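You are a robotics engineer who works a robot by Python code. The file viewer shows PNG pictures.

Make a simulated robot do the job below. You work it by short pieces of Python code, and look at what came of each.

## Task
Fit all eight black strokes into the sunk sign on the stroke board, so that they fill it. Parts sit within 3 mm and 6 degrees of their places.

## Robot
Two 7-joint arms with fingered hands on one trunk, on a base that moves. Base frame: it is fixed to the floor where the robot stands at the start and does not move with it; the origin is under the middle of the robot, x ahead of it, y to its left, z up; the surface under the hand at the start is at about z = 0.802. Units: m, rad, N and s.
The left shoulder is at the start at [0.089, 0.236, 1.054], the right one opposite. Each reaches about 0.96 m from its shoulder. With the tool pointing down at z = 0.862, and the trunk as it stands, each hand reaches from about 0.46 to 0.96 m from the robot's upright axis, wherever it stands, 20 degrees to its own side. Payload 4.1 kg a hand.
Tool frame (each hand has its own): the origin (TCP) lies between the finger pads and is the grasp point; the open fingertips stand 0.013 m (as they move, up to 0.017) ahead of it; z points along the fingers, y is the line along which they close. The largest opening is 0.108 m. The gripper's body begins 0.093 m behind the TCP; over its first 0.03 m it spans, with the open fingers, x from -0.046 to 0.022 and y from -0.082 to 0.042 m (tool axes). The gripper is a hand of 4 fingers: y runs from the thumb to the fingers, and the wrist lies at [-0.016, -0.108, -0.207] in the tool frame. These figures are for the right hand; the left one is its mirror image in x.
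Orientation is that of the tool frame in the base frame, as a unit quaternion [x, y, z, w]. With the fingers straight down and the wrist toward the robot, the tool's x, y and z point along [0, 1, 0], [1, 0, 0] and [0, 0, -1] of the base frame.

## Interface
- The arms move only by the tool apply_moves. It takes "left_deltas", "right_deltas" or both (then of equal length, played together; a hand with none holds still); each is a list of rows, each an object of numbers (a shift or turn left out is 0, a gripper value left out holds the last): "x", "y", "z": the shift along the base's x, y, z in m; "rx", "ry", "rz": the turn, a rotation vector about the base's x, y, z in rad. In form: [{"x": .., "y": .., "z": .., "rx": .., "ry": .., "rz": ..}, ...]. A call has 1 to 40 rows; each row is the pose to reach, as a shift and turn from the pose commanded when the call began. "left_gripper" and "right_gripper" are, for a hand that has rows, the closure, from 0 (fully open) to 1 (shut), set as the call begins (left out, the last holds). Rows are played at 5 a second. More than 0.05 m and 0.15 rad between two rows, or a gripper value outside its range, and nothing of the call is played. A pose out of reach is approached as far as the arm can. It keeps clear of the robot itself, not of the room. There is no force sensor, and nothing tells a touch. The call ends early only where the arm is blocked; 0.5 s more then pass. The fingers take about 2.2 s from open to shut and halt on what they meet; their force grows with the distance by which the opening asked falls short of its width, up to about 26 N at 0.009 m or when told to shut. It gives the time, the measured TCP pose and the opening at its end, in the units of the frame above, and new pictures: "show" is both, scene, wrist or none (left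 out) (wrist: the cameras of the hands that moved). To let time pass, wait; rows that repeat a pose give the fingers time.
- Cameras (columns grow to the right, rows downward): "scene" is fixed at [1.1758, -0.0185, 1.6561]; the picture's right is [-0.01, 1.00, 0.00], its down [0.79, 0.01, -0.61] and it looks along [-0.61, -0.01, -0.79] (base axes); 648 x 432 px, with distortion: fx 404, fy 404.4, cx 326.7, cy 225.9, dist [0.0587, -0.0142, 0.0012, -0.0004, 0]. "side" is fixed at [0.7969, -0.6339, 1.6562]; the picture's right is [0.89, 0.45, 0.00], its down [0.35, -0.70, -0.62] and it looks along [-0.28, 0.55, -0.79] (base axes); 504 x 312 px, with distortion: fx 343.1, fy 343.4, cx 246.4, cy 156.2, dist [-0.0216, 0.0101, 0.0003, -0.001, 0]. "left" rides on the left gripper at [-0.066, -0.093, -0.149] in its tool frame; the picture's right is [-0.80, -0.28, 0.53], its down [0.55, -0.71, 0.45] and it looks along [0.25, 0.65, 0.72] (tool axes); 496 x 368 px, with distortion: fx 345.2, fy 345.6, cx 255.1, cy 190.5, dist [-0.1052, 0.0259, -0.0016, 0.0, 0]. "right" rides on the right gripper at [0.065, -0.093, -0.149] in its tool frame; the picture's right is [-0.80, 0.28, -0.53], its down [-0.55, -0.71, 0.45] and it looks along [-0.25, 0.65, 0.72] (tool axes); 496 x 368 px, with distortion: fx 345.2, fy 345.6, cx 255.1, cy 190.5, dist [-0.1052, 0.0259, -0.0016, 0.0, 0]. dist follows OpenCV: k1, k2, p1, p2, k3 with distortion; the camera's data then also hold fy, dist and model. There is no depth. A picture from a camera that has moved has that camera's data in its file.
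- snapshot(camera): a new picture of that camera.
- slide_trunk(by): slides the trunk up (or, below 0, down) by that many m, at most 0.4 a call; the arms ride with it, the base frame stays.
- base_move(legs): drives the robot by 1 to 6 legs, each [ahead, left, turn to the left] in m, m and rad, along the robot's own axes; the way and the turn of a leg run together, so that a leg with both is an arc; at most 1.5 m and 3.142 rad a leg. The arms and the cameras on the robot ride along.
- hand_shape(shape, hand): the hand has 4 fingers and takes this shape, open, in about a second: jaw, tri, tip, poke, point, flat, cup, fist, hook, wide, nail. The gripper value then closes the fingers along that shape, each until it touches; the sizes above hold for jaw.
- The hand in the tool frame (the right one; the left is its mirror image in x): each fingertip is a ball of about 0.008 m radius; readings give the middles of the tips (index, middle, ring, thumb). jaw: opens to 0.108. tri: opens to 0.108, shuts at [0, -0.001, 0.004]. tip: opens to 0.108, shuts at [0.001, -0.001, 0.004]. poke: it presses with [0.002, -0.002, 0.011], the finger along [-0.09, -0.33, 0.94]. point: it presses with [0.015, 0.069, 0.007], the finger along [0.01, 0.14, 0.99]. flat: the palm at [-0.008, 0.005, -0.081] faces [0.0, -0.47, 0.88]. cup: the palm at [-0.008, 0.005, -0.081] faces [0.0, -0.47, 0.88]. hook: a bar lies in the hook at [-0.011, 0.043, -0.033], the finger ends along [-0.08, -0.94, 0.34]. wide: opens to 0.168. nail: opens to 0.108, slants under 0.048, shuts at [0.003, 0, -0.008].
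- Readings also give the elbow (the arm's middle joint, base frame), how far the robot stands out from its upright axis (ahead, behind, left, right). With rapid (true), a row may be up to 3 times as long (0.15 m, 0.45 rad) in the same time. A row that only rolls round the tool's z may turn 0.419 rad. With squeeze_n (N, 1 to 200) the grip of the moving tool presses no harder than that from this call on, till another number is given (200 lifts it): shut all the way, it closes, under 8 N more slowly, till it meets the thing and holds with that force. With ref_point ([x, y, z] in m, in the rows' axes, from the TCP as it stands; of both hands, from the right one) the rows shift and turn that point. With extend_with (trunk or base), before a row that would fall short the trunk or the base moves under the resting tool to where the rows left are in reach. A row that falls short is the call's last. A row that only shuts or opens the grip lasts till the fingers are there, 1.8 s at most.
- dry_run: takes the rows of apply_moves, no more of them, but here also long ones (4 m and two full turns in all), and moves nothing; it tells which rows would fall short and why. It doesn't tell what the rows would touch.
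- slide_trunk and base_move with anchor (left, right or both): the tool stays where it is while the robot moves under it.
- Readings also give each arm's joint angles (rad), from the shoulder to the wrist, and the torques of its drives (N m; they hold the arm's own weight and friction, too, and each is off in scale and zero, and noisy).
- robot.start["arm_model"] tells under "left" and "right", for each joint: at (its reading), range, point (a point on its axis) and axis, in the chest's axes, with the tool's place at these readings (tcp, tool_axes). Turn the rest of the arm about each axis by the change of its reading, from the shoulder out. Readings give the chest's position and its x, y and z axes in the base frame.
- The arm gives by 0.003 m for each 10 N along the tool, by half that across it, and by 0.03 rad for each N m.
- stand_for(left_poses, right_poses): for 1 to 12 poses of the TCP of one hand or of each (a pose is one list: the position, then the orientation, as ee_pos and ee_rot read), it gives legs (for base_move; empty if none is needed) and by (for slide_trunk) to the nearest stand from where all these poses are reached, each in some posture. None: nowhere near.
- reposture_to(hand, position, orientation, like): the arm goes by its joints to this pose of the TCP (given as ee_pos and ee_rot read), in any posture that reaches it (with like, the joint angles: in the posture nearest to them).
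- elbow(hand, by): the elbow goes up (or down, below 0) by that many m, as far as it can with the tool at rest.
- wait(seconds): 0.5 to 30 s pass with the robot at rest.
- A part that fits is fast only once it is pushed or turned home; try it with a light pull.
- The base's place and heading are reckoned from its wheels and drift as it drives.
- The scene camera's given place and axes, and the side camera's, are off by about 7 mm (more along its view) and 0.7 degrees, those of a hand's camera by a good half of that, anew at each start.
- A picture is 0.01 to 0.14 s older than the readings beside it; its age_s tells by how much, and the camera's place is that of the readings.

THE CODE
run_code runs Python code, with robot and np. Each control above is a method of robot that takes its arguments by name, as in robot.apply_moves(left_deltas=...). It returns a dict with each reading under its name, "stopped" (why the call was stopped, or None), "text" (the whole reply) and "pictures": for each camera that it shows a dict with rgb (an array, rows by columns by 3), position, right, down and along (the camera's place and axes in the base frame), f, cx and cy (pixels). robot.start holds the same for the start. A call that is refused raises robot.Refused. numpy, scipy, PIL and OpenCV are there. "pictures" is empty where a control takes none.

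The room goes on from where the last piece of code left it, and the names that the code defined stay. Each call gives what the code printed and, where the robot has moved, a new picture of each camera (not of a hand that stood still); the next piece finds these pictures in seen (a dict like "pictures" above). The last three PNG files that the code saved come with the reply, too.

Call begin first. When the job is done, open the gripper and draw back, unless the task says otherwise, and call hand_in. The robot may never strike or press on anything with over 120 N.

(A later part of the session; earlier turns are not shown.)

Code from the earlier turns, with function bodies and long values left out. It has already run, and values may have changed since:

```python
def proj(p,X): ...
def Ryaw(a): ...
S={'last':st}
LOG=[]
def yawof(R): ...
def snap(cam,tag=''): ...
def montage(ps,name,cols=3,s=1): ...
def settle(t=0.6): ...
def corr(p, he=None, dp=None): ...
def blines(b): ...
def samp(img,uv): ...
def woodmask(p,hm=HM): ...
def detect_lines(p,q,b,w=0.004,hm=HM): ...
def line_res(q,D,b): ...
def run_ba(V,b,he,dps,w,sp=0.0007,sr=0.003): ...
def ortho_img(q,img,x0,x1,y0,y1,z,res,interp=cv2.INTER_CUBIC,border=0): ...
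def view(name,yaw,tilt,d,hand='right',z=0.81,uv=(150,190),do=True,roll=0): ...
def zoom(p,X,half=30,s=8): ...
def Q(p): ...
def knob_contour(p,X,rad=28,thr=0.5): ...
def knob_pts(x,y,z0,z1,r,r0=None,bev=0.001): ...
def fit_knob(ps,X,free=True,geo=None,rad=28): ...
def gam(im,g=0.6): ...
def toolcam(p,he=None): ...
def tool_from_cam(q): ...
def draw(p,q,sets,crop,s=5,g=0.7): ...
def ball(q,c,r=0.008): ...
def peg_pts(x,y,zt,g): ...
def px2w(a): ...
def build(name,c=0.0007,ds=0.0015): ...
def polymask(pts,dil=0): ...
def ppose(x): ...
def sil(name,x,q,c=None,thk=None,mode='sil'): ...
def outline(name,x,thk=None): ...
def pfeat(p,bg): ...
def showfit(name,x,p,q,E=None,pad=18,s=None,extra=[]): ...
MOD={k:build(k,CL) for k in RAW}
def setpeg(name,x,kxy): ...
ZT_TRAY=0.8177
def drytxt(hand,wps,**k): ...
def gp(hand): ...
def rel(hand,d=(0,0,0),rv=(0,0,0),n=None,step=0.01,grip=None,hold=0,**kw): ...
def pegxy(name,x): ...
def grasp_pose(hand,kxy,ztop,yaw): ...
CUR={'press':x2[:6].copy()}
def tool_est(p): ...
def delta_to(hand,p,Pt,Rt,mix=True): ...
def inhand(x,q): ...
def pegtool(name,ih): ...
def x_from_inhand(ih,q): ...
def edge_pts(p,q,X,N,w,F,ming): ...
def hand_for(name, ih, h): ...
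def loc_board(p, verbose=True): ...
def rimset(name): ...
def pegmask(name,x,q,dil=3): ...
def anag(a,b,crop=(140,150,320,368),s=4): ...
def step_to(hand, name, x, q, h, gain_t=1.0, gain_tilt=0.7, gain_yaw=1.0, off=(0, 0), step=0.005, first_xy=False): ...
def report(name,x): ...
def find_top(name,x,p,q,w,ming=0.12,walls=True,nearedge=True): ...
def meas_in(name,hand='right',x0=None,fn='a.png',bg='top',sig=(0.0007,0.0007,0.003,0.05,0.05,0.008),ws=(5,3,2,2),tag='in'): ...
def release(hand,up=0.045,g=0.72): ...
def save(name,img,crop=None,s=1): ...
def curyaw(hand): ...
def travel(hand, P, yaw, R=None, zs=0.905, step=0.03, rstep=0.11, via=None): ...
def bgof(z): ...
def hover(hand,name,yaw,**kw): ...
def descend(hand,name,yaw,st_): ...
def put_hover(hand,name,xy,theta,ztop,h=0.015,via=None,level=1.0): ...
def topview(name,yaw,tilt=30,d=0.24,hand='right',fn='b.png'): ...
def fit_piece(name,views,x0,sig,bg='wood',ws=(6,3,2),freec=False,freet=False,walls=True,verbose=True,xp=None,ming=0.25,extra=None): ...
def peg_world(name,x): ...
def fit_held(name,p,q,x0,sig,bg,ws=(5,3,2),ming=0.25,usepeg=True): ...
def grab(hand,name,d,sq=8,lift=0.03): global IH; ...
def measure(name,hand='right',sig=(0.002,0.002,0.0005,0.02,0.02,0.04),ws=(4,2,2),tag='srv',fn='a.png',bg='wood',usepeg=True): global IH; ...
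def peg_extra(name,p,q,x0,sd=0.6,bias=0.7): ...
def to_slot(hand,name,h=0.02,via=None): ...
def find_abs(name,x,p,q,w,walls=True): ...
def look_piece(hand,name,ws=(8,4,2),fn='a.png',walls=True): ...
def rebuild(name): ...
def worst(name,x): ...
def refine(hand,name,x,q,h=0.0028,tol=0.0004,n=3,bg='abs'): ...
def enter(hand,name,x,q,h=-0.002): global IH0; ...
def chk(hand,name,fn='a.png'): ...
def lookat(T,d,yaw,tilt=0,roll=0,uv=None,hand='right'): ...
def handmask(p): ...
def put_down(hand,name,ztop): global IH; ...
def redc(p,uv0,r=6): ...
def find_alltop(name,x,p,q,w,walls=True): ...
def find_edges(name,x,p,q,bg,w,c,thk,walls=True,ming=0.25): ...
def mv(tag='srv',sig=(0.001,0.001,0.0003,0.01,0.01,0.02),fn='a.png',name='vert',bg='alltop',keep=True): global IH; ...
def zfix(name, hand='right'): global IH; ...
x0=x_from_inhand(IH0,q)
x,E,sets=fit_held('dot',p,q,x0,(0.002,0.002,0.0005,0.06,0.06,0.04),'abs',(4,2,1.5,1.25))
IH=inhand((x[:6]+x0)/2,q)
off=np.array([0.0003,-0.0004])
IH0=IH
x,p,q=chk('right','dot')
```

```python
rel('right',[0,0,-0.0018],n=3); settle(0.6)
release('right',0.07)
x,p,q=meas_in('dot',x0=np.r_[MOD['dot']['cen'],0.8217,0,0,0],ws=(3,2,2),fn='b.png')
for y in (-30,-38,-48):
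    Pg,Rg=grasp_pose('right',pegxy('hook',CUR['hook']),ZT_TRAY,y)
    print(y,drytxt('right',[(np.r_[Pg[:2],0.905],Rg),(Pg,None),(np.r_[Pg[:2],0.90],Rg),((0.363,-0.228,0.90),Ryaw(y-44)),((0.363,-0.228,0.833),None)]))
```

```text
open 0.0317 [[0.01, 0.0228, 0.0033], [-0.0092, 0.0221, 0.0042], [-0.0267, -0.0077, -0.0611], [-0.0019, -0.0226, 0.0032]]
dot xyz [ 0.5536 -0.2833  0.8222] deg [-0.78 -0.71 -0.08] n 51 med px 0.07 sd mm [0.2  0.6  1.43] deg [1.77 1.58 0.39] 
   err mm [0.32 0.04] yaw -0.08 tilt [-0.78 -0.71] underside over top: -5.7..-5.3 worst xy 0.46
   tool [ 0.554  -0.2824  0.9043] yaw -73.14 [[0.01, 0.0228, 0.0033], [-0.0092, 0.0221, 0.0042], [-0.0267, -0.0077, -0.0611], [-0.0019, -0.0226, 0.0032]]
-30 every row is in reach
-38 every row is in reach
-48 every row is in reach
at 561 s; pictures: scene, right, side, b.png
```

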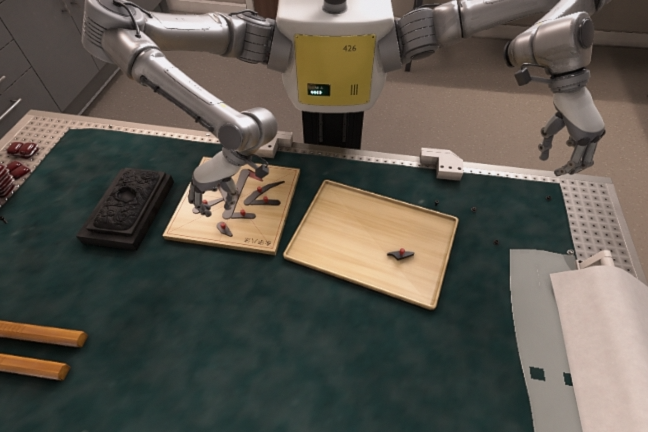

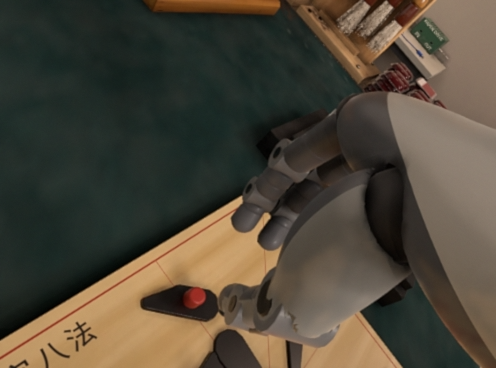

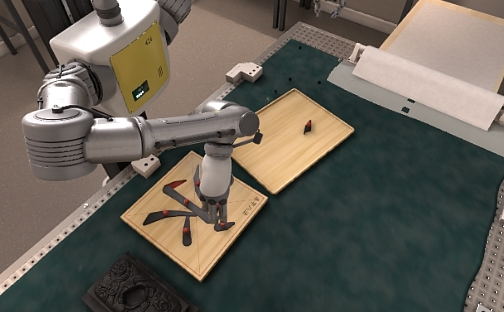

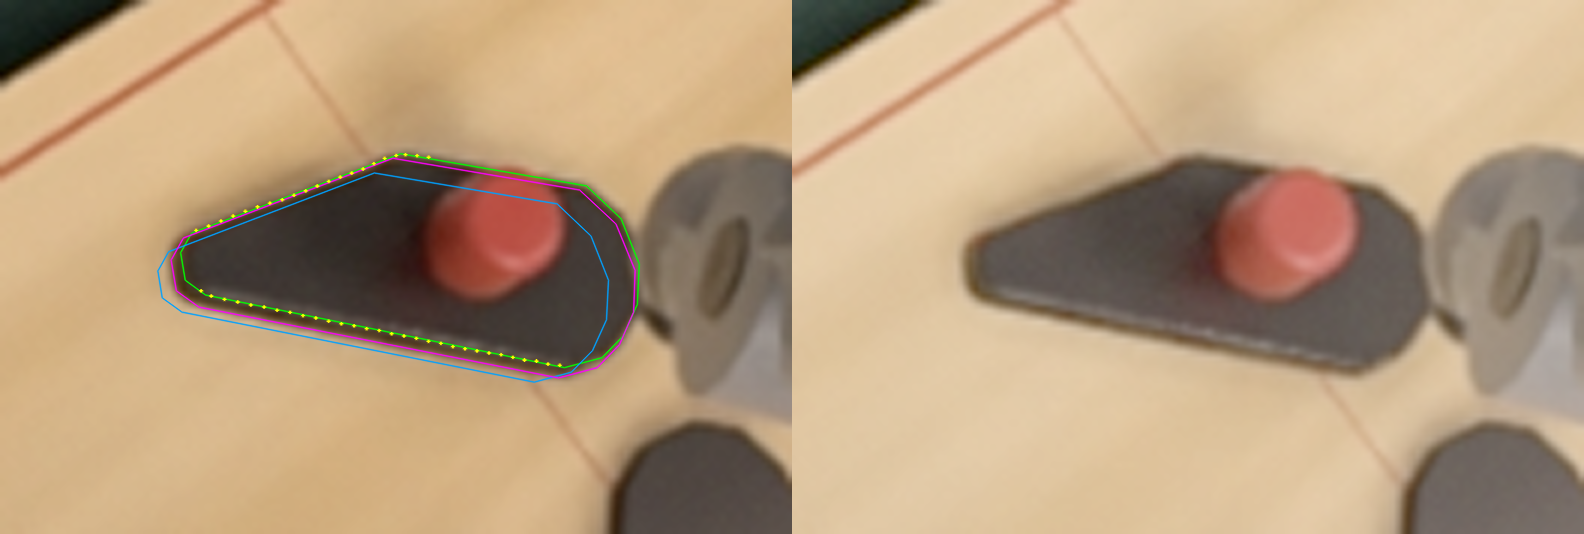

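```python
st_=hover('right','hook',-42)
d=descend('right','hook',-42,st_)
assert np.linalg.norm(d)<0.003
x,p,q=grab('right','hook',d,sq=8); zfix('hook')
```

```text
hook xyz [0.6286 0.1626 0.8177] deg [-0.  -0.  46.8] n 46 med px 0.18 sd mm [0.12 0.2  0.1 ] deg [0.   0.   0.36] [0.5 0.1]
   peg by outline [0.6282 0.1635] by head [0.628  0.1635] rms 0.59 moved [-0.6  0.9] 
d [ -1.1  -0.9 -29. ] [0.05 0.07 0.26]
hook xyz [0.629  0.1628 0.8177] deg [-0.   -0.   47.16] n 35 med px 0.10 sd mm [0.16 0.2  0.1 ] deg [0.   0.   0.42] [0.  0.5]
   peg by outline [0.6286 0.1637] by head [0.6286 0.1635] rms 0.86 moved [0.5 0. ] 
left [ 0.2  0.5 -0.3] [ 0.03  0.09 -0.28]
[[0.0096, 0.01, 0.0052], [-0.0102, 0.002, 0.003], [-0.0276, -0.0068, -0.0696], [0.001, -0.0113, 0.0029]] 0.0027
hook xyz [0.6294 0.1644 0.8178] deg [ 0.09  0.63 51.12] n 42 med px 0.16 sd mm [0.19 0.32 0.46] deg [1.03 0.88 0.42] [-0.3 -0.3 -0.2 -0.1]
peg in tool [1.4 1.2 3.9]
[[0.0097, 0.0097, 0.0052], [-0.0099, 0.0025, 0.003], [-0.0268, -0.0057, -0.0698], [0.001, -0.0113, 0.0029]]
hook xyz [0.6288 0.1628 0.8478] deg [-0.7   0.15 53.91] n 35 med px 0.17 sd mm [0.29 0.4  0.47] deg [2.32 1.41 0.48] [-0.4  0.7  0.3 -0.7]
peg in tool [1.3 1.  3.9]
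zfix mm -0.4 [1.5 0.8 3.5]
at 574 s; pictures: scene, right, side, a.png
```

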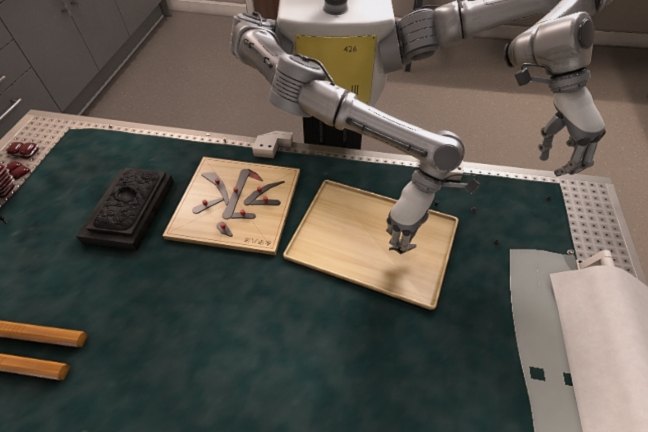

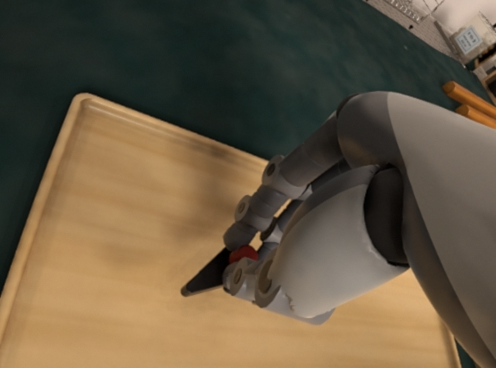

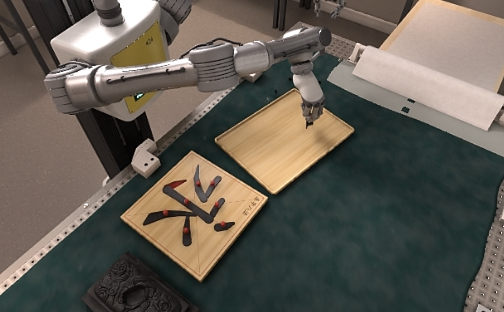

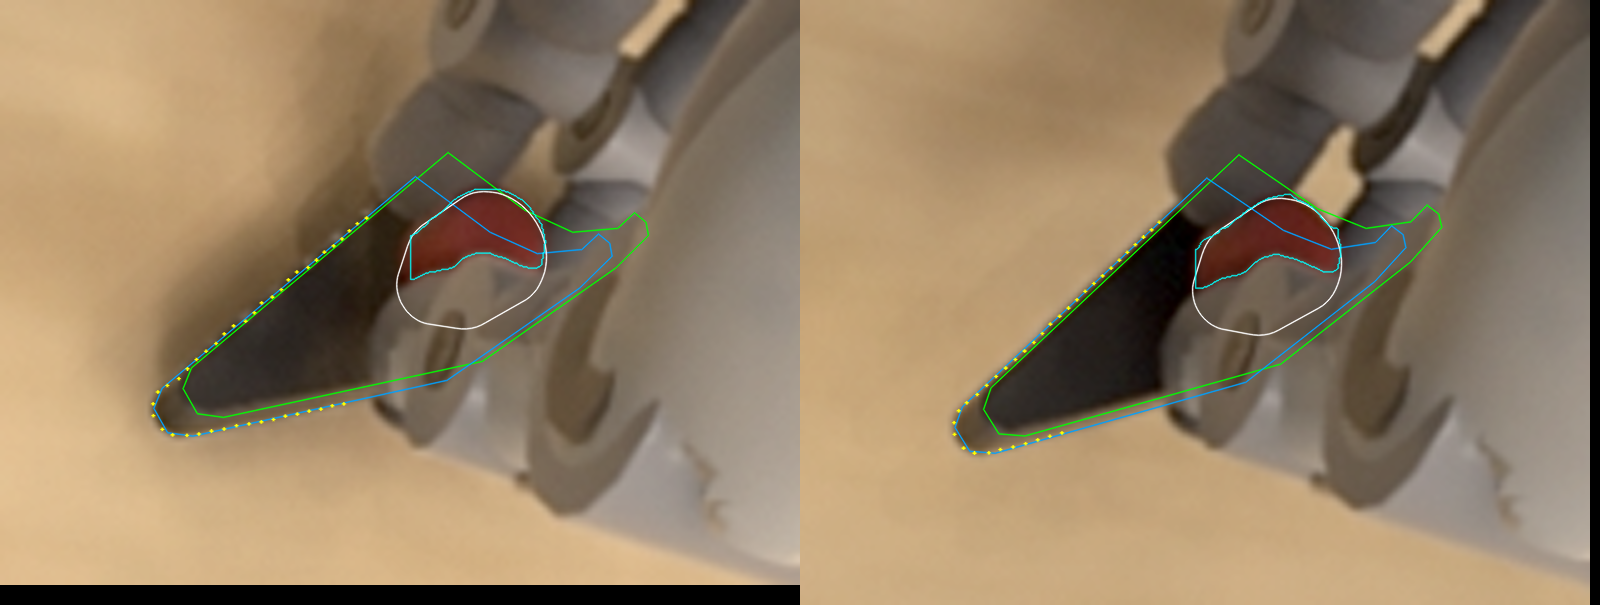

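```python
Pt,Rt=hand_for('hook',IH,0.022); print(Pt,yawof(Rt))
travel('right',Pt,yawof(Rt),R=Rt,step=0.02,rstep=0.08,zs=0.90); settle(0.5); print(S['last']['right_fingertips'],S['last']['right_joint angles'])
x,p,q=measure('hook',ws=(9,5,3,2),sig=(0.002,0.002,0.0004,0.035,0.035,0.12),fn='a.png')
```

```text
[ 0.36231268 -0.22614572  0.86379628] -95.62064283492127
[[0.0104, 0.0092, 0.0038], [-0.0095, 0.003, 0.0044], [-0.0268, -0.0057, -0.0698], [0.0006, -0.0109, 0.0031]] [1.972, 0.963, -1.915, 2.318, -1.34, 1.639, 0.101]
board fix [ 0.5 -0.6  1.4 -0.3 -0.3 -0.7] n 104 [ 0 38  5  0 11 31  0 19] med mm 0.02 sd [0.07 0.1  0.14 0.57 0.59 0.48]
hook xyz [ 0.3658 -0.2281  0.8499] deg [-1.9   0.54 -0.36] n 32 med px 0.26 sd mm [0.28 0.3  0.39] deg [1.25 1.51 0.58] [-0.2  0.3  0.6 -0.1]
   err mm [ 2.43 -0.15] yaw -0.36 tilt [-1.9   0.54] underside over top: 21.1..23.1 worst xy 2.57
   peg in tool [2.3 0.7 3.6]
at 582 s; pictures: scene, right, side, a.png
```

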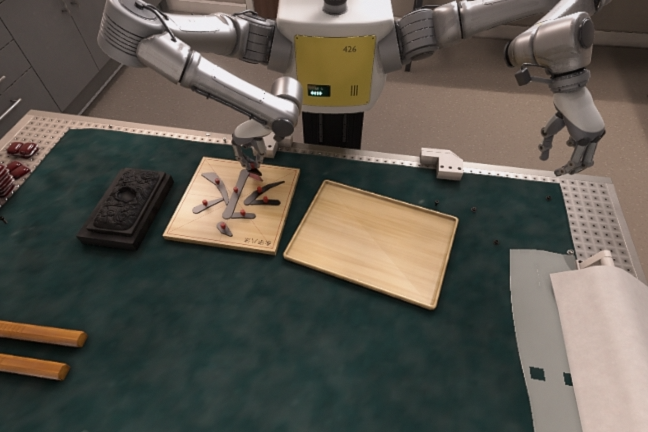

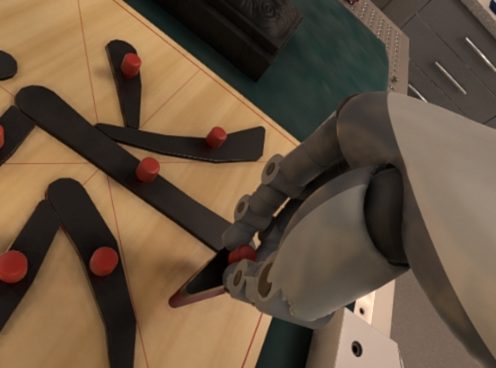

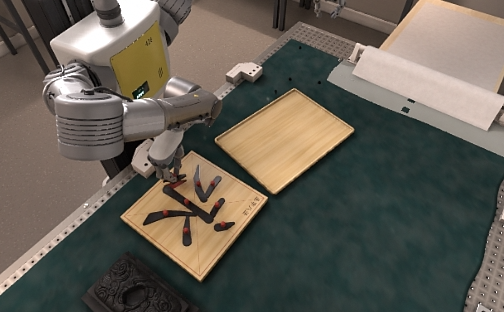

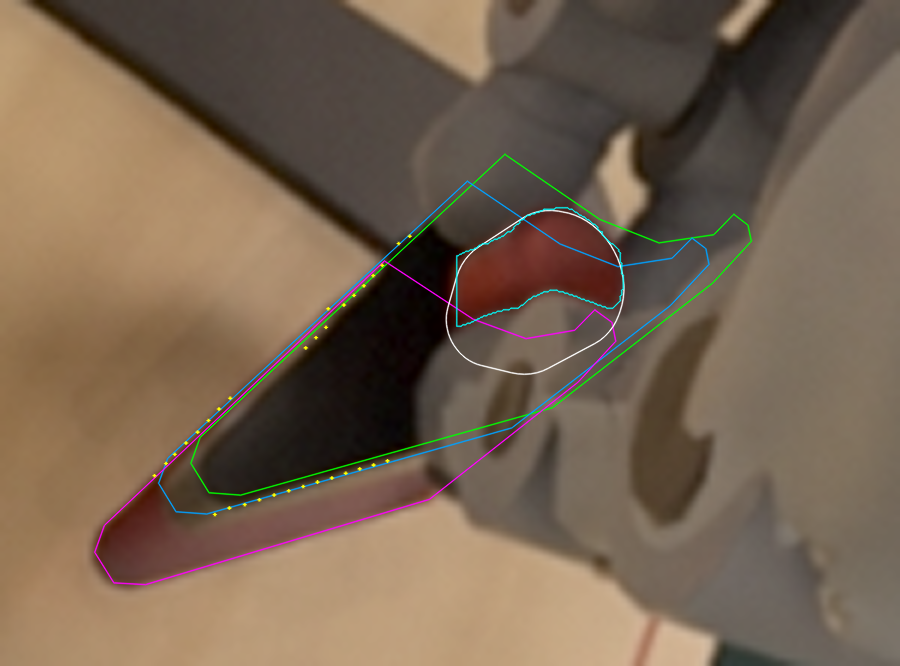

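```python
rel('right',[-0.010,0.028,0],step=0.007); settle(0.8)
p=snap('right','srv'); q=loc_board(p); x0=x_from_inhand(IH,q); print(S['last']['right_fingertips'])
x,E,sets=fit_held('hook',p,q,x0,(0.002,0.002,0.0004,0.035,0.035,0.12),'wood',(7,4,2,1.5)); print(pegtool('hook',inhand(x,q)))
montage([showfit('hook',x,p,q,E[0],pad=25,extra=sets),draw(p,q,[],(155,215,290,325),7,0.55)],'a.png',cols=2)
```

```text
board fix [ 0.9 -0.7  1.   0.4 -2.2  0.8] n 111 [ 0 36  6  0 18 31  1 19] med mm 0.03 sd [0.06 0.1  0.14 0.5  0.52 0.39]
[[0.0104, 0.0092, 0.0038], [-0.0095, 0.003, 0.0044], [-0.0268, -0.0057, -0.0698], [0.0016, -0.0111, 0.0009]]
hook xyz [ 0.3557 -0.2005  0.8482] deg [-1.44  1.01  2.51] n 37 med px 0.23 sd mm [0.24 0.35 0.39] deg [1.46 1.54 0.53] [-0.7  0.3  0.4 -0.6]
[0.00229744 0.0009133  0.00358566]
at 585 s; pictures: scene, right, side, a.png
```

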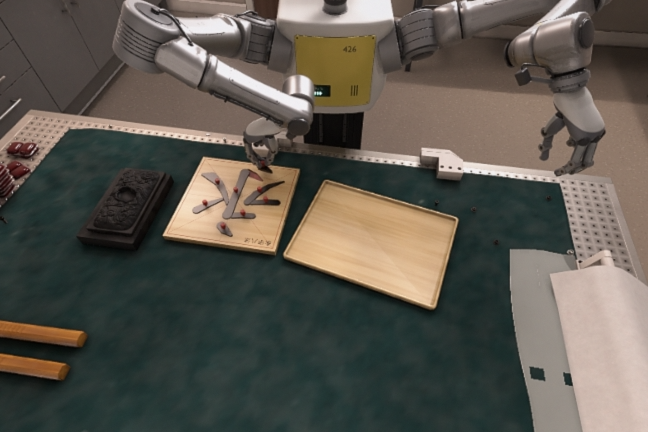

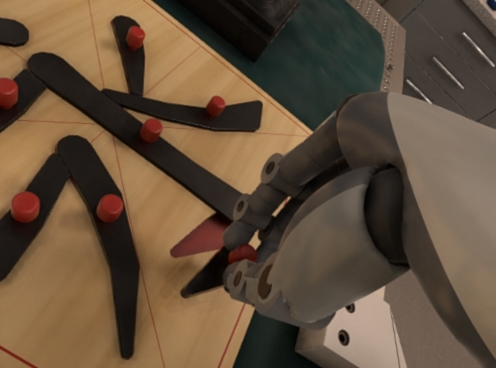

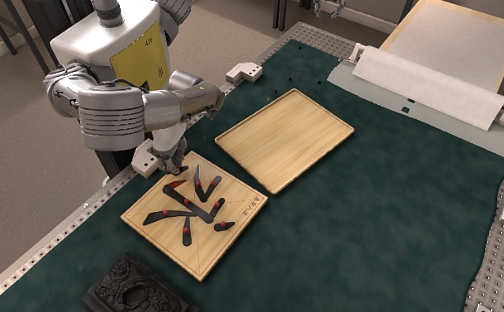

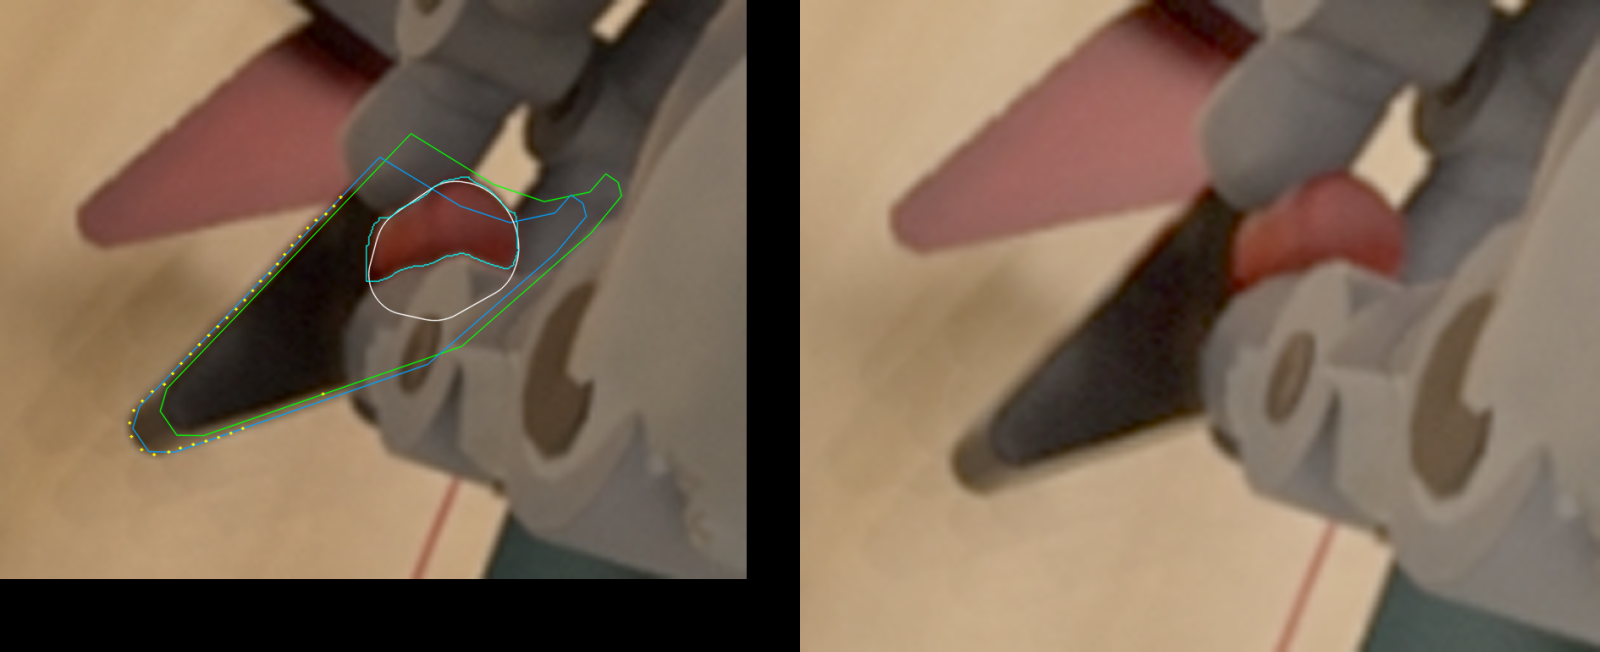

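```python
IH=inhand(x,q)
print(x, np.degrees(x[3:]))
print(q)
print(IH)
print(MOD['hook'].keys())
for k,v in MOD['hook'].items():
    print(k, np.round(v,4) if isinstance(v,np.ndarray) and v.size<20 else (v.shape if isinstance(v,np.ndarray) else v))
```

```text
[ 3.55651870e-01 -2.00530718e-01  8.48183881e-01 -2.51493243e-02
  1.75479209e-02  4.37796698e-02  5.00002058e-04  8.00000035e-03] [-1.44095014  1.00542181  2.50839031  0.02864801  0.45836626]
{'position': array([ 0.42429664, -0.11285486,  1.01101286]), 'right': array([-0.82748554, -0.19637074,  0.52602872]), 'down': array([-0.4695137 ,  0.75579046, -0.45644021]), 'along': array([-0.30793599, -0.62467536, -0.71760443]), 'f': 345.2, 'cx': 255.1, 'cy': 190.5, 'fy': 345.6, 'dist': array([-0.1052,  0.0259, -0.0016,  0.    ,  0.    ]), 'model': 'radial', 'age_s': 0.046, 'rgb': array([[[164, 125,  79],
        [164, 126,  80],
        [165, 127,  81],
        ...,
        [ 30,  37,  55],
        [ 84,  84,  96],
        [154, 147, 151]],

       [[165, 127,  81],
        [165, 128,  81],
        [165, 128,  81],
        ...,
        [ 23,  32,  53],
        [ 47,  52,  69],
        [ 91,  91, 104]],

       [[166, 129,  82],
        [167, 129,  83],
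        [167, 130,  83],
        ...,
        [ 21,  32,  55],
        [ 23,  33,  56],
        [ 35,  43,  64]],

       ...,

       [[144, 108,  72],
        [143, 108,  71],
        [142, 106,  69],
        ...,
        [ 55,  46,  38],
        [ 53,  44,  36],
        [ 53,  45,  37]],

       [[142, 107,  70],
        [142, 106,  70],
        [142, 106,  69],
        ...,
        [ 54,  46,  37],
        [ 55,  47,  39],
        [ 54,  47,  39]],

       [[142, 107,  70],
        [141, 107,  69],
        [142, 108,  70],
        ...,
        [ 56,  48,  39],
        [ 56,  49,  41],
        [ 55,  47,  39]]], shape=(368, 496, 3), dtype=uint8), 'tag': 'srv', 'cam': 'right', 'rd': {'stopped': None, 'time_s': 585.2, 'left_ee_pos': [0.551, 0.453, 1.048], 'left_ee_rot': [0.499, 0.867, -0.001, 0.004], 'left_gripper_width': 0.0306, 'left_shape': 'tri', 'left_fingertips': [[-0.0091, 0.0218, 0.0044], [0.0098, 0.0238, 0.0038], [0.027, -0.0064, -0.06], [0.0008, -0.0235, 0.0033]], 'left_joint angles': [2.354, 1.761, -2.108, 2.204, 1.365, -1.34, 1.368], 'left_joint torques': [11.39, -8.05, 10.32, -3.75, -1.57, 0.34, 0.04], 'left_elbow': [0.1464, 0.5775, 1.2218], 'right_ee_pos': [0.3517, -0.198, 0.8626], 'right_ee_rot': [0.999, -0.052, 0.005, 0.001], 'right_gripper_width': 0.0051, 'right_shape': 'tri', 'right_fingertips': [[0.0104, 0.0092, 0.0038], [-0.0095, 0.003, 0.0044], [-0.0268, -0.0057, -0.0698], [0.0016, -0.0111, 0.0009]], 'right_joint angles': [1.97, 0.869, -1.881, 2.311, -1.293, 1.623, 0.183], 'right_joint torques': [17.15, 4.08, 6.3, -0.41, 0.75, 0.74, -0.22], 'right_elbow': [0.4055, -0.3657, 1.242], 'trunk travel left (down, up)': [-0.55, 0.39], 'robot x, y, heading': [-0.0004, 0.0026, 0.002], 'stands out': [0.607, 0.289, 0.663, 0.443], 'chest position': [0.0045, 0.0011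, 1.0419], 'chest axes': [[1.0, 0.0, -0.0032], [0.0, 1.0, -0.0012], [0.0032, 0.0012, 1.0]]}, 'dp': array([ 0.00092226, -0.00066705,  0.00103459,  0.00040369, -0.00221871,
        0.00080032])}
(array([0.00175927, 0.00214822, 0.01415631]), array([[ 0.98872232, -0.14753713,  0.02570914],
       [-0.14685798, -0.98880071, -0.02656879],
       [ 0.0293411 ,  0.02249356, -0.99931634]]))
dict_keys(['name', 'cen', 'rim', 'n', 'wall', 'poly', 'rimpoly', 'c', 'peg'])
name hook
cen [ 0.3634 -0.2279]
rim (101, 2)
n (101, 2)
wall (101,)
poly (13, 2)
rimpoly (13, 2)
c 0.0005
peg [0.0004 0.0009]
at 585 s; pictures: none, as the robot has not moved
```

```python
step_to('right','hook',x,q,0.012,gain_tilt=0.5); settle(0.6)
x,p,q=measure('hook',fn='b.png',sig=(0.001,0.001,0.0003,0.012,0.012,0.03),ws=(2,1.5,1.25),bg='far')
print(worst('hook',x))
x0=x_from_inhand(IH,q)
print(MOD['hook']['poly']*1e3)
```

```text
step mm [  7.67 -27.51  -8.48] deg [ 0.72 -0.5  -2.51]
board fix [ 0.4  0.2  0.2  0.4 -1.6 -0.6] n 98 [ 0 35  5  0 11 28  0 19] med mm 0.02 sd [0.07 0.11 0.14 0.57 0.62 0.5 ]
hook xyz [ 0.3639 -0.2267  0.8397] deg [-0.61  0.51  0.15] n 0 med px nan sd mm [0.53 0.32 0.29] deg [0.68 0.68 1.72] [-0.3  0.2  0.4 -0.3]
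   err mm [0.56 1.28] yaw 0.15 tilt [-0.61  0.51] underside over top: 11.5..12.5 worst xy 1.33
   peg in tool [2.4 0.7 3.6]
0.0013259801527944213
[[  3.23926659 -16.51770702]
 [ 22.39956174  21.80288328]
 [ 22.39956174  24.18023699]
 [ 20.06357092  25.87913941]
 [ 17.38465067  24.98616599]
 [ -8.48606655   5.58312807]
 [-22.17152165 -14.07416198]
 [-25.53935859 -20.56927607]
 [-24.76258713 -22.12281899]
 [-22.86604636 -22.50212714]
 [-21.10506777 -19.21496711]
 [-15.26840898 -15.45356478]
 [ -8.33684677 -14.81175347]]
at 587 s; pictures: scene, right, side, b.png
```

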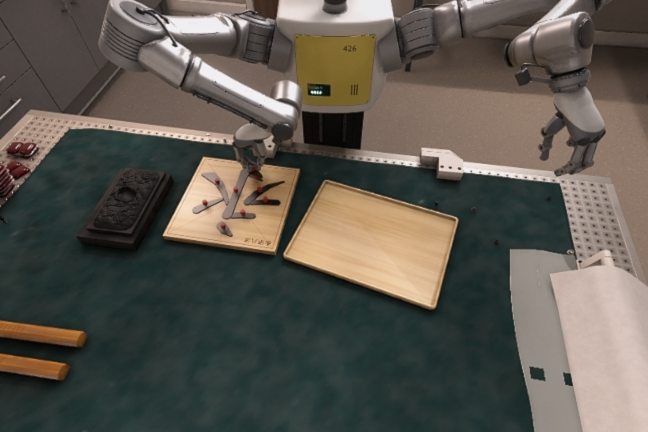

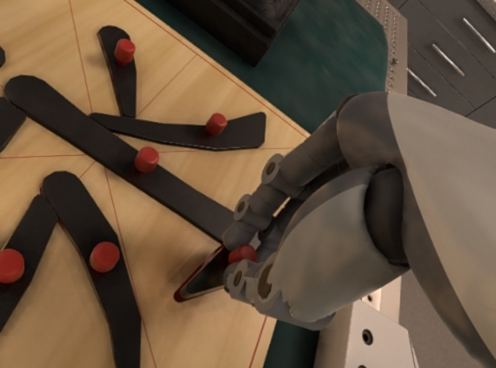

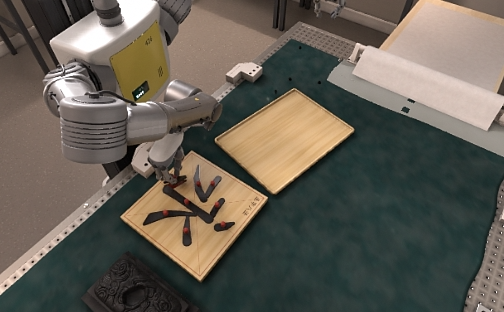

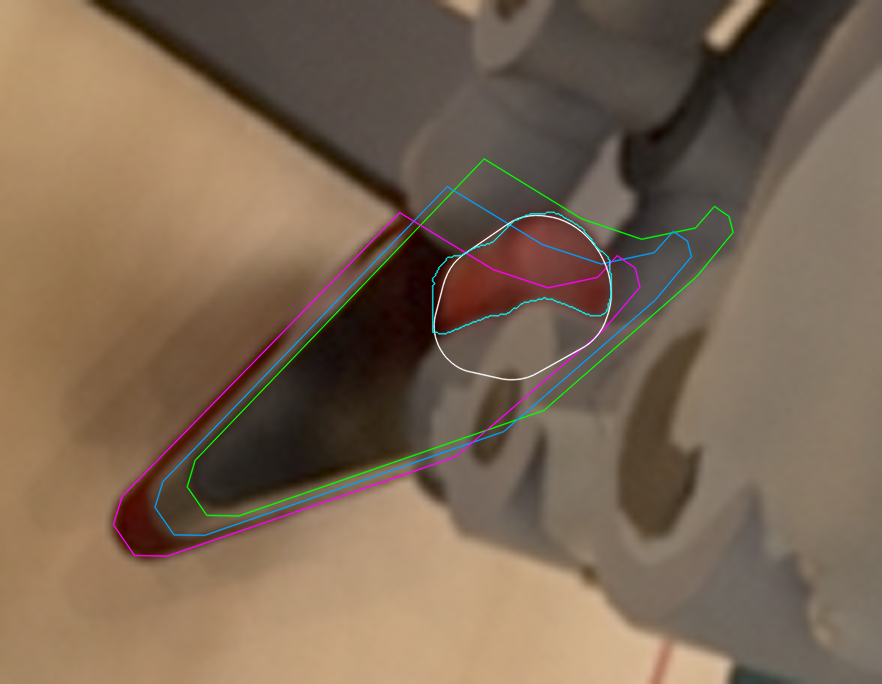

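```python
step_to('right','hook',x,q,0.0035,gain_tilt=0.3); settle(0.6)
x,p,q=measure('hook',fn='b.png',sig=(0.001,0.001,0.0003,0.012,0.012,0.03),ws=(2,1.5,1.25),bg='far')
print(worst('hook',x))
a,bm=outline('hook',x[:6]); uv=proj(q,np.r_[a,bm]); lo=np.floor(uv.min(0)-25).astype(int); hi=np.ceil(uv.max(0)+25).astype(int)
save('a.png',draw(p,q,[],np.r_[lo,hi],7,0.5))
```

```text
step mm [-0.59 -1.33 -8.5 ] deg [ 0.18 -0.15 -0.15]
board fix [ 0.1 -1.2  0.1 -1.6 -0.6 -0.8] n 93 [ 0 33  4  0 11 26  0 19] med mm 0.02 sd [0.07 0.11 0.14 0.59 0.64 0.51]
hook xyz [ 0.3628 -0.2284  0.8318] deg [-0.59  0.51  0.12] n 0 med px nan sd mm [0.53 0.32 0.29] deg [0.68 0.68 1.72] [-0.3  0.2  0.5 -0.4]
   err mm [-0.54 -0.45] yaw 0.12 tilt [-0.59  0.51] underside over top: 3.7..4.6 worst xy 0.83
   peg in tool [2.3 0.7 3.6]
0.0008312205303545033
at 589 s; pictures: scene, right, side, b.png, a.png
```

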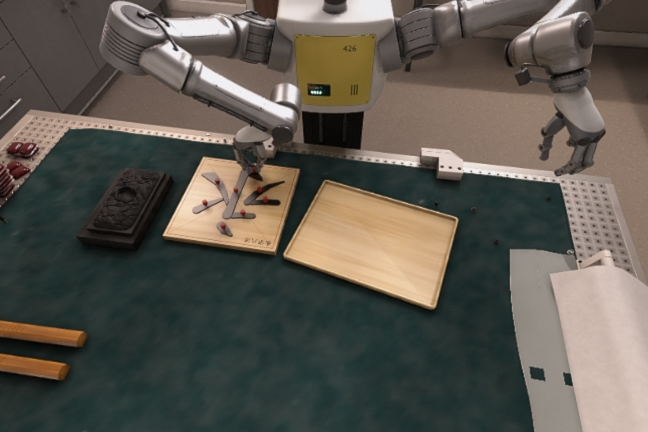

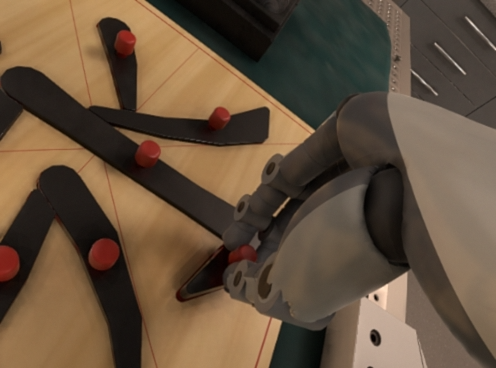

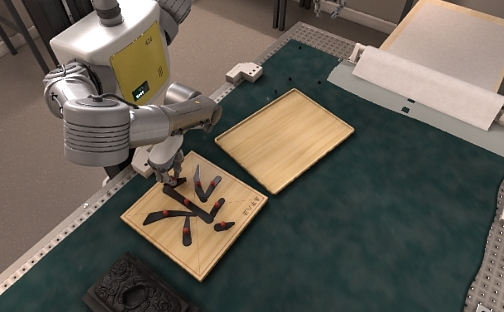

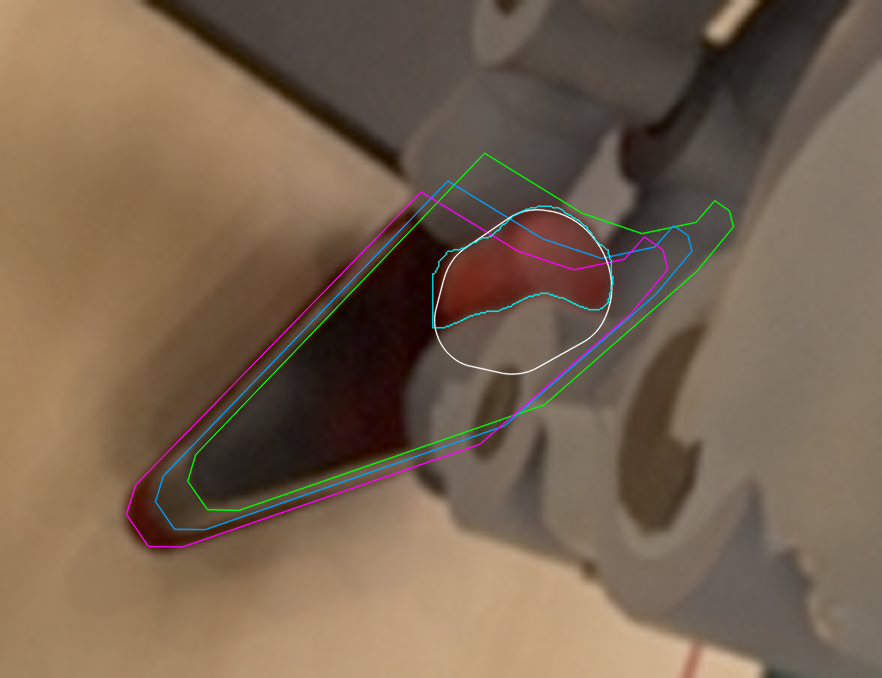

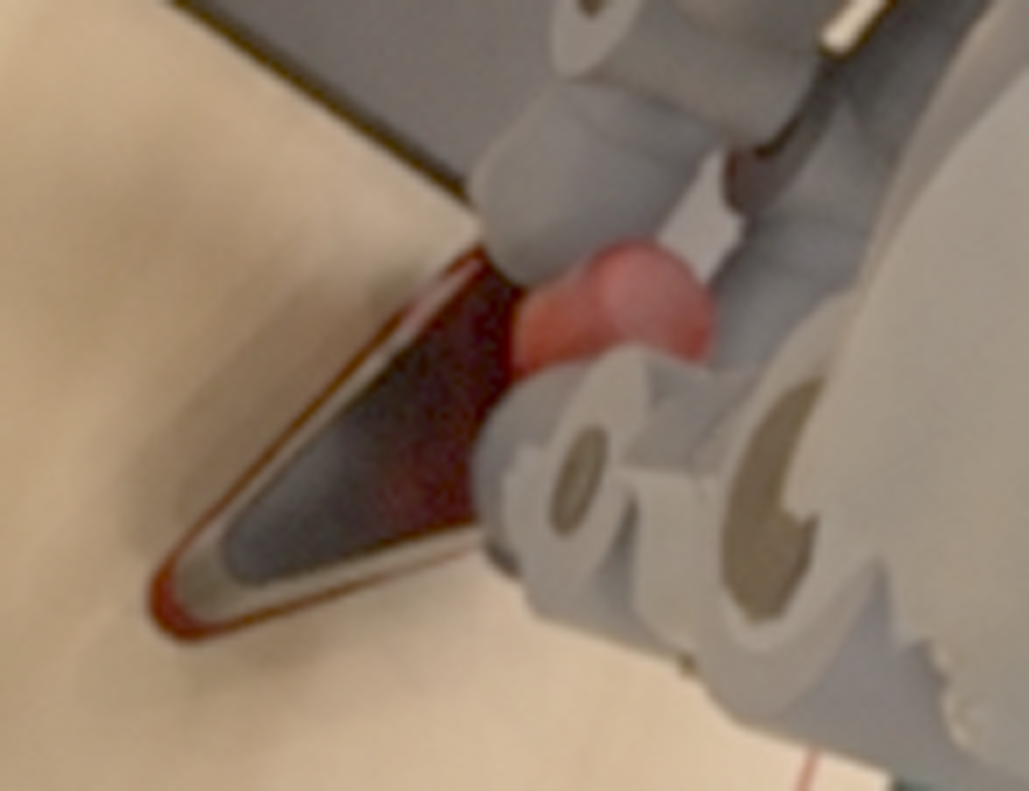

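```python
x,p,q=refine('right','hook',x,q,h=0.0032,n=3,bg='far')
print(worst('hook',x))
x,p,q=enter('right','hook',x,q)
```

```text
step mm [ 0.45  0.37 -0.93] deg [ 0.18 -0.15 -0.12]
board fix [ 0.3 -1.  -0.5  0.2 -1.1 -0.1] n 93 [ 0 33  4  0 11 26  0 19] med mm 0.02 sd [0.07 0.11 0.14 0.57 0.63 0.5 ]
hook xyz [ 0.3637 -0.2278  0.8309] deg [-0.59  0.52  0.12] n 0 med px nan sd mm [0.54 0.3  0.29] deg [0.46 0.46 1.15] [-0.4  0.2  0.6 -0.5]
   err mm [0.35 0.12] yaw 0.12 tilt [-0.59  0.52] underside over top: 2.8..3.7 worst xy 0.33
   peg in tool [2.3 0.8 3.6]
0.00032894108783694894
step mm [-0.24 -0.08 -1.73] deg [ 0.   -0.   -0.08]
if unmoved in the grip:
   err mm [-0.18  0.01] yaw -0.37 tilt [-0.15  0.57] underside over top: -2.4..-1.8 worst xy 0.43
hook xyz [ 0.3632 -0.2281  0.8256] deg [ 0.06  0.59 -0.38] n 0 med px nan sd mm [0.66 0.62 0.84] deg [2.1  2.16 1.15] [-0.4  0.4  0.3 -0.4]
   err mm [-0.19 -0.12] yaw -0.38 tilt [0.06 0.59] underside over top: -2.3..-1.8 worst xy 0.42
   tool [ 0.3614 -0.2259  0.8397] [[0.0104, 0.0092, 0.0038], [-0.0095, 0.003, 0.0044], [-0.0268, -0.0057, -0.0698], [0.0011, -0.0117, 0.0023]]
at 593 s; pictures: scene, right, side, b.png, a.png
```

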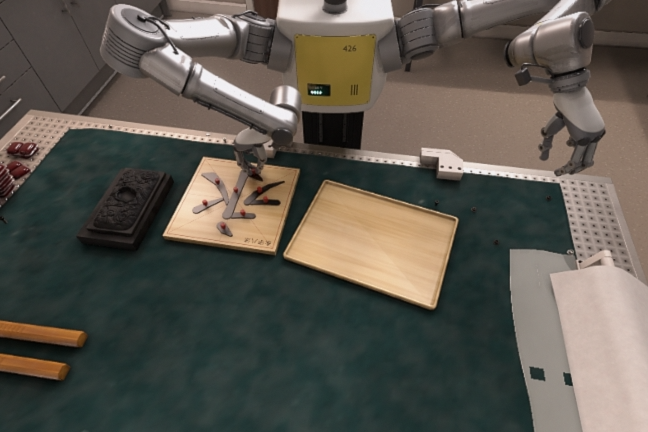

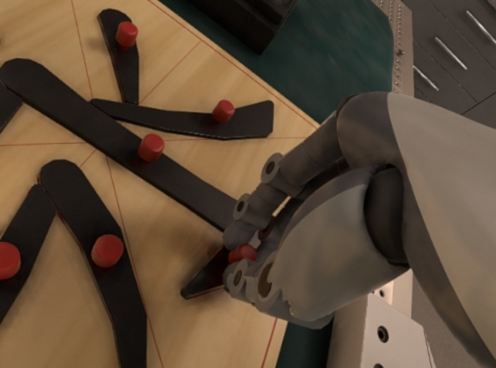

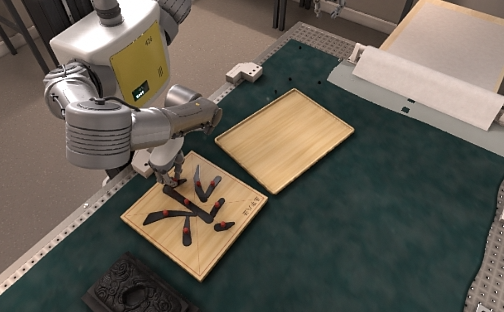

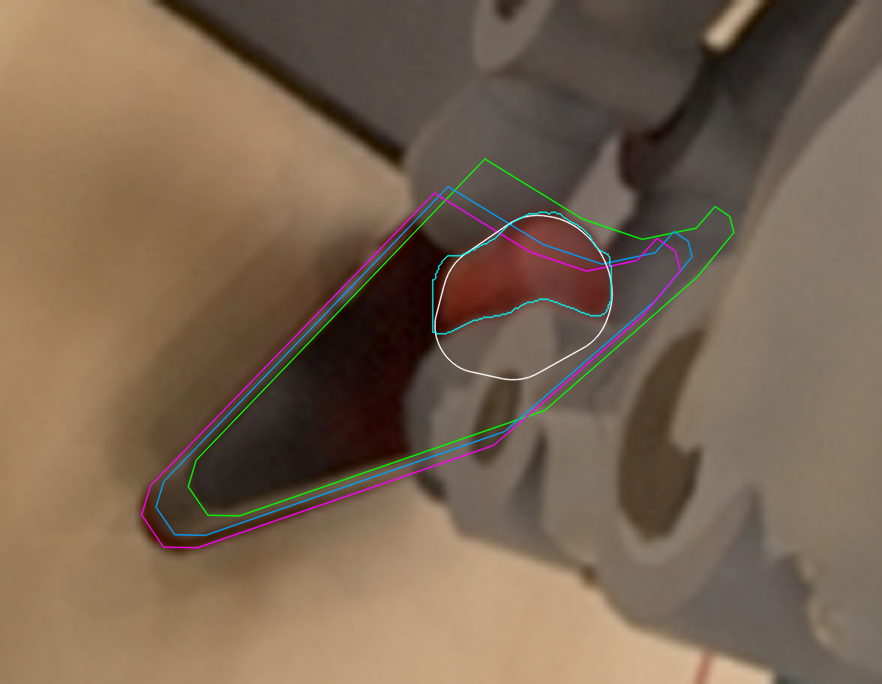

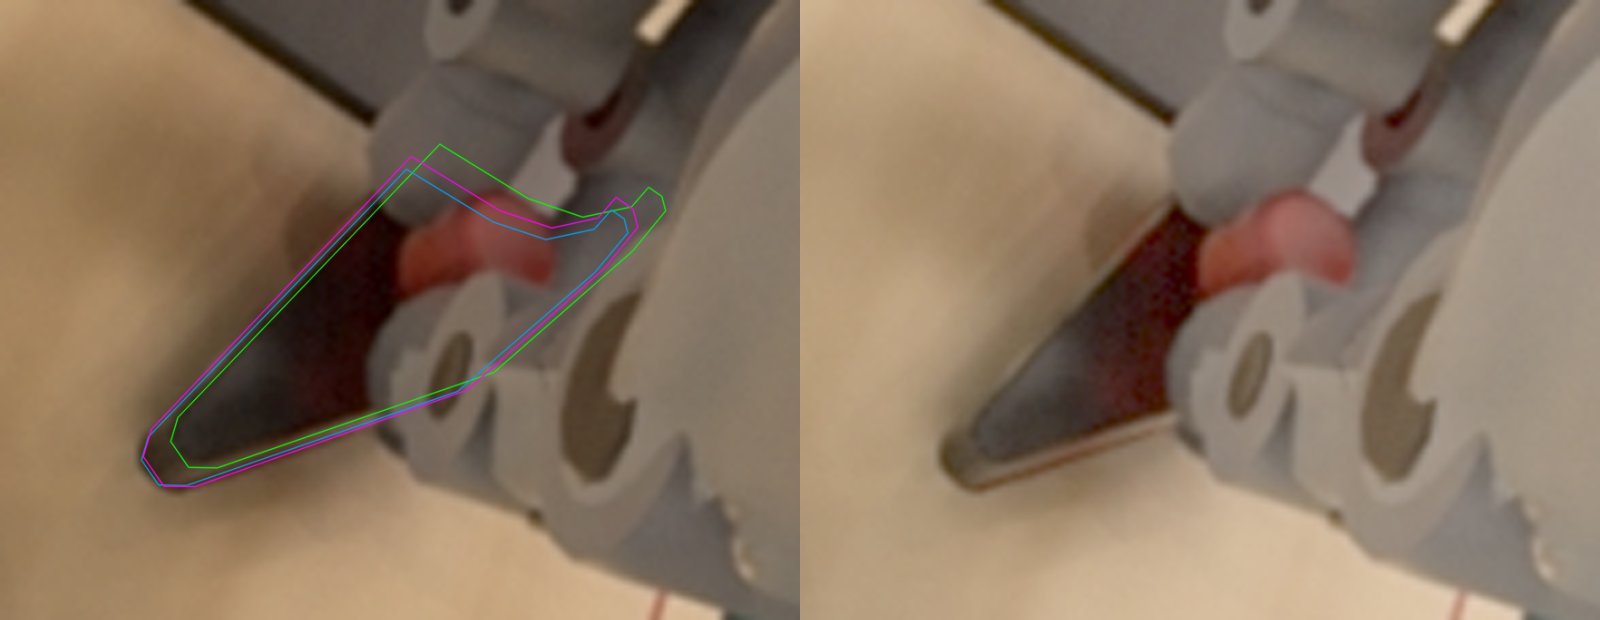

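```python
def cmp2(pa,pb,crop=(170,215,275,312),s=8,fn='a.png'):
    crop=np.array(crop)
    A=draw(pa,None,[],crop,s,0.5); B=draw(pb,None,[],crop,s,0.5)
    ga=A.mean(2); gb=B.mean(2); gb=gb*ga.mean()/gb.mean()
    C=np.clip(np.dstack([ga,gb,gb])*1.2,0,255).astype(np.uint8)
    montage([A,B,C],fn,cols=3)
print([l['tag'] for l in LOG[-4:]])
cmp2(LOG[-2],LOG[-1],s=6)
```

```text
['srv', 'srv', 'srv', 'in']
at 593 s; pictures: a.png
```

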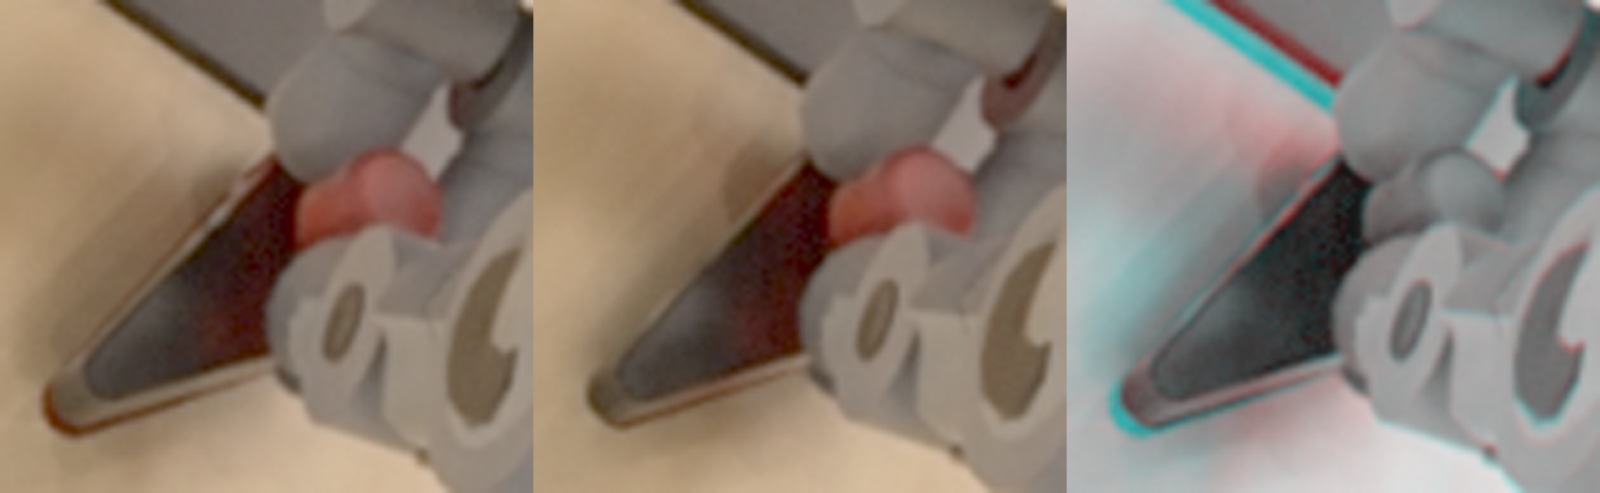

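```python
pref=LOG[-2]
rel('right',[0,0,-0.0035],n=4); settle(0.6)
x,p,q=chk('right','hook')
cmp2(pref,LOG[-1],s=6,fn='b.png')
```

```text
if unmoved in the grip:
   err mm [-0.36 -0.52] yaw -0.37 tilt [-0.18  0.6 ] underside over top: -5.9..-5.3 worst xy 0.79
hook xyz [ 0.363  -0.2287  0.8222] deg [ 0.06  0.55 -0.37] n 0 med px nan sd mm [0.65 0.62 0.84] deg [2.1  2.16 1.15] [ 0.1 -0.1 -0.2  0.1]
   err mm [-0.39 -0.75] yaw -0.37 tilt [0.06 0.55] underside over top: -5.7..-5.3 worst xy 0.96
   tool [ 0.3613 -0.2265  0.8362] [[0.0104, 0.0092, 0.0038], [-0.0092, 0.0031, 0.0035], [-0.0275, -0.0044, -0.0712], [0.0008, -0.0106, 0.0026]]
at 595 s; pictures: scene, right, side, a.png, b.png
```

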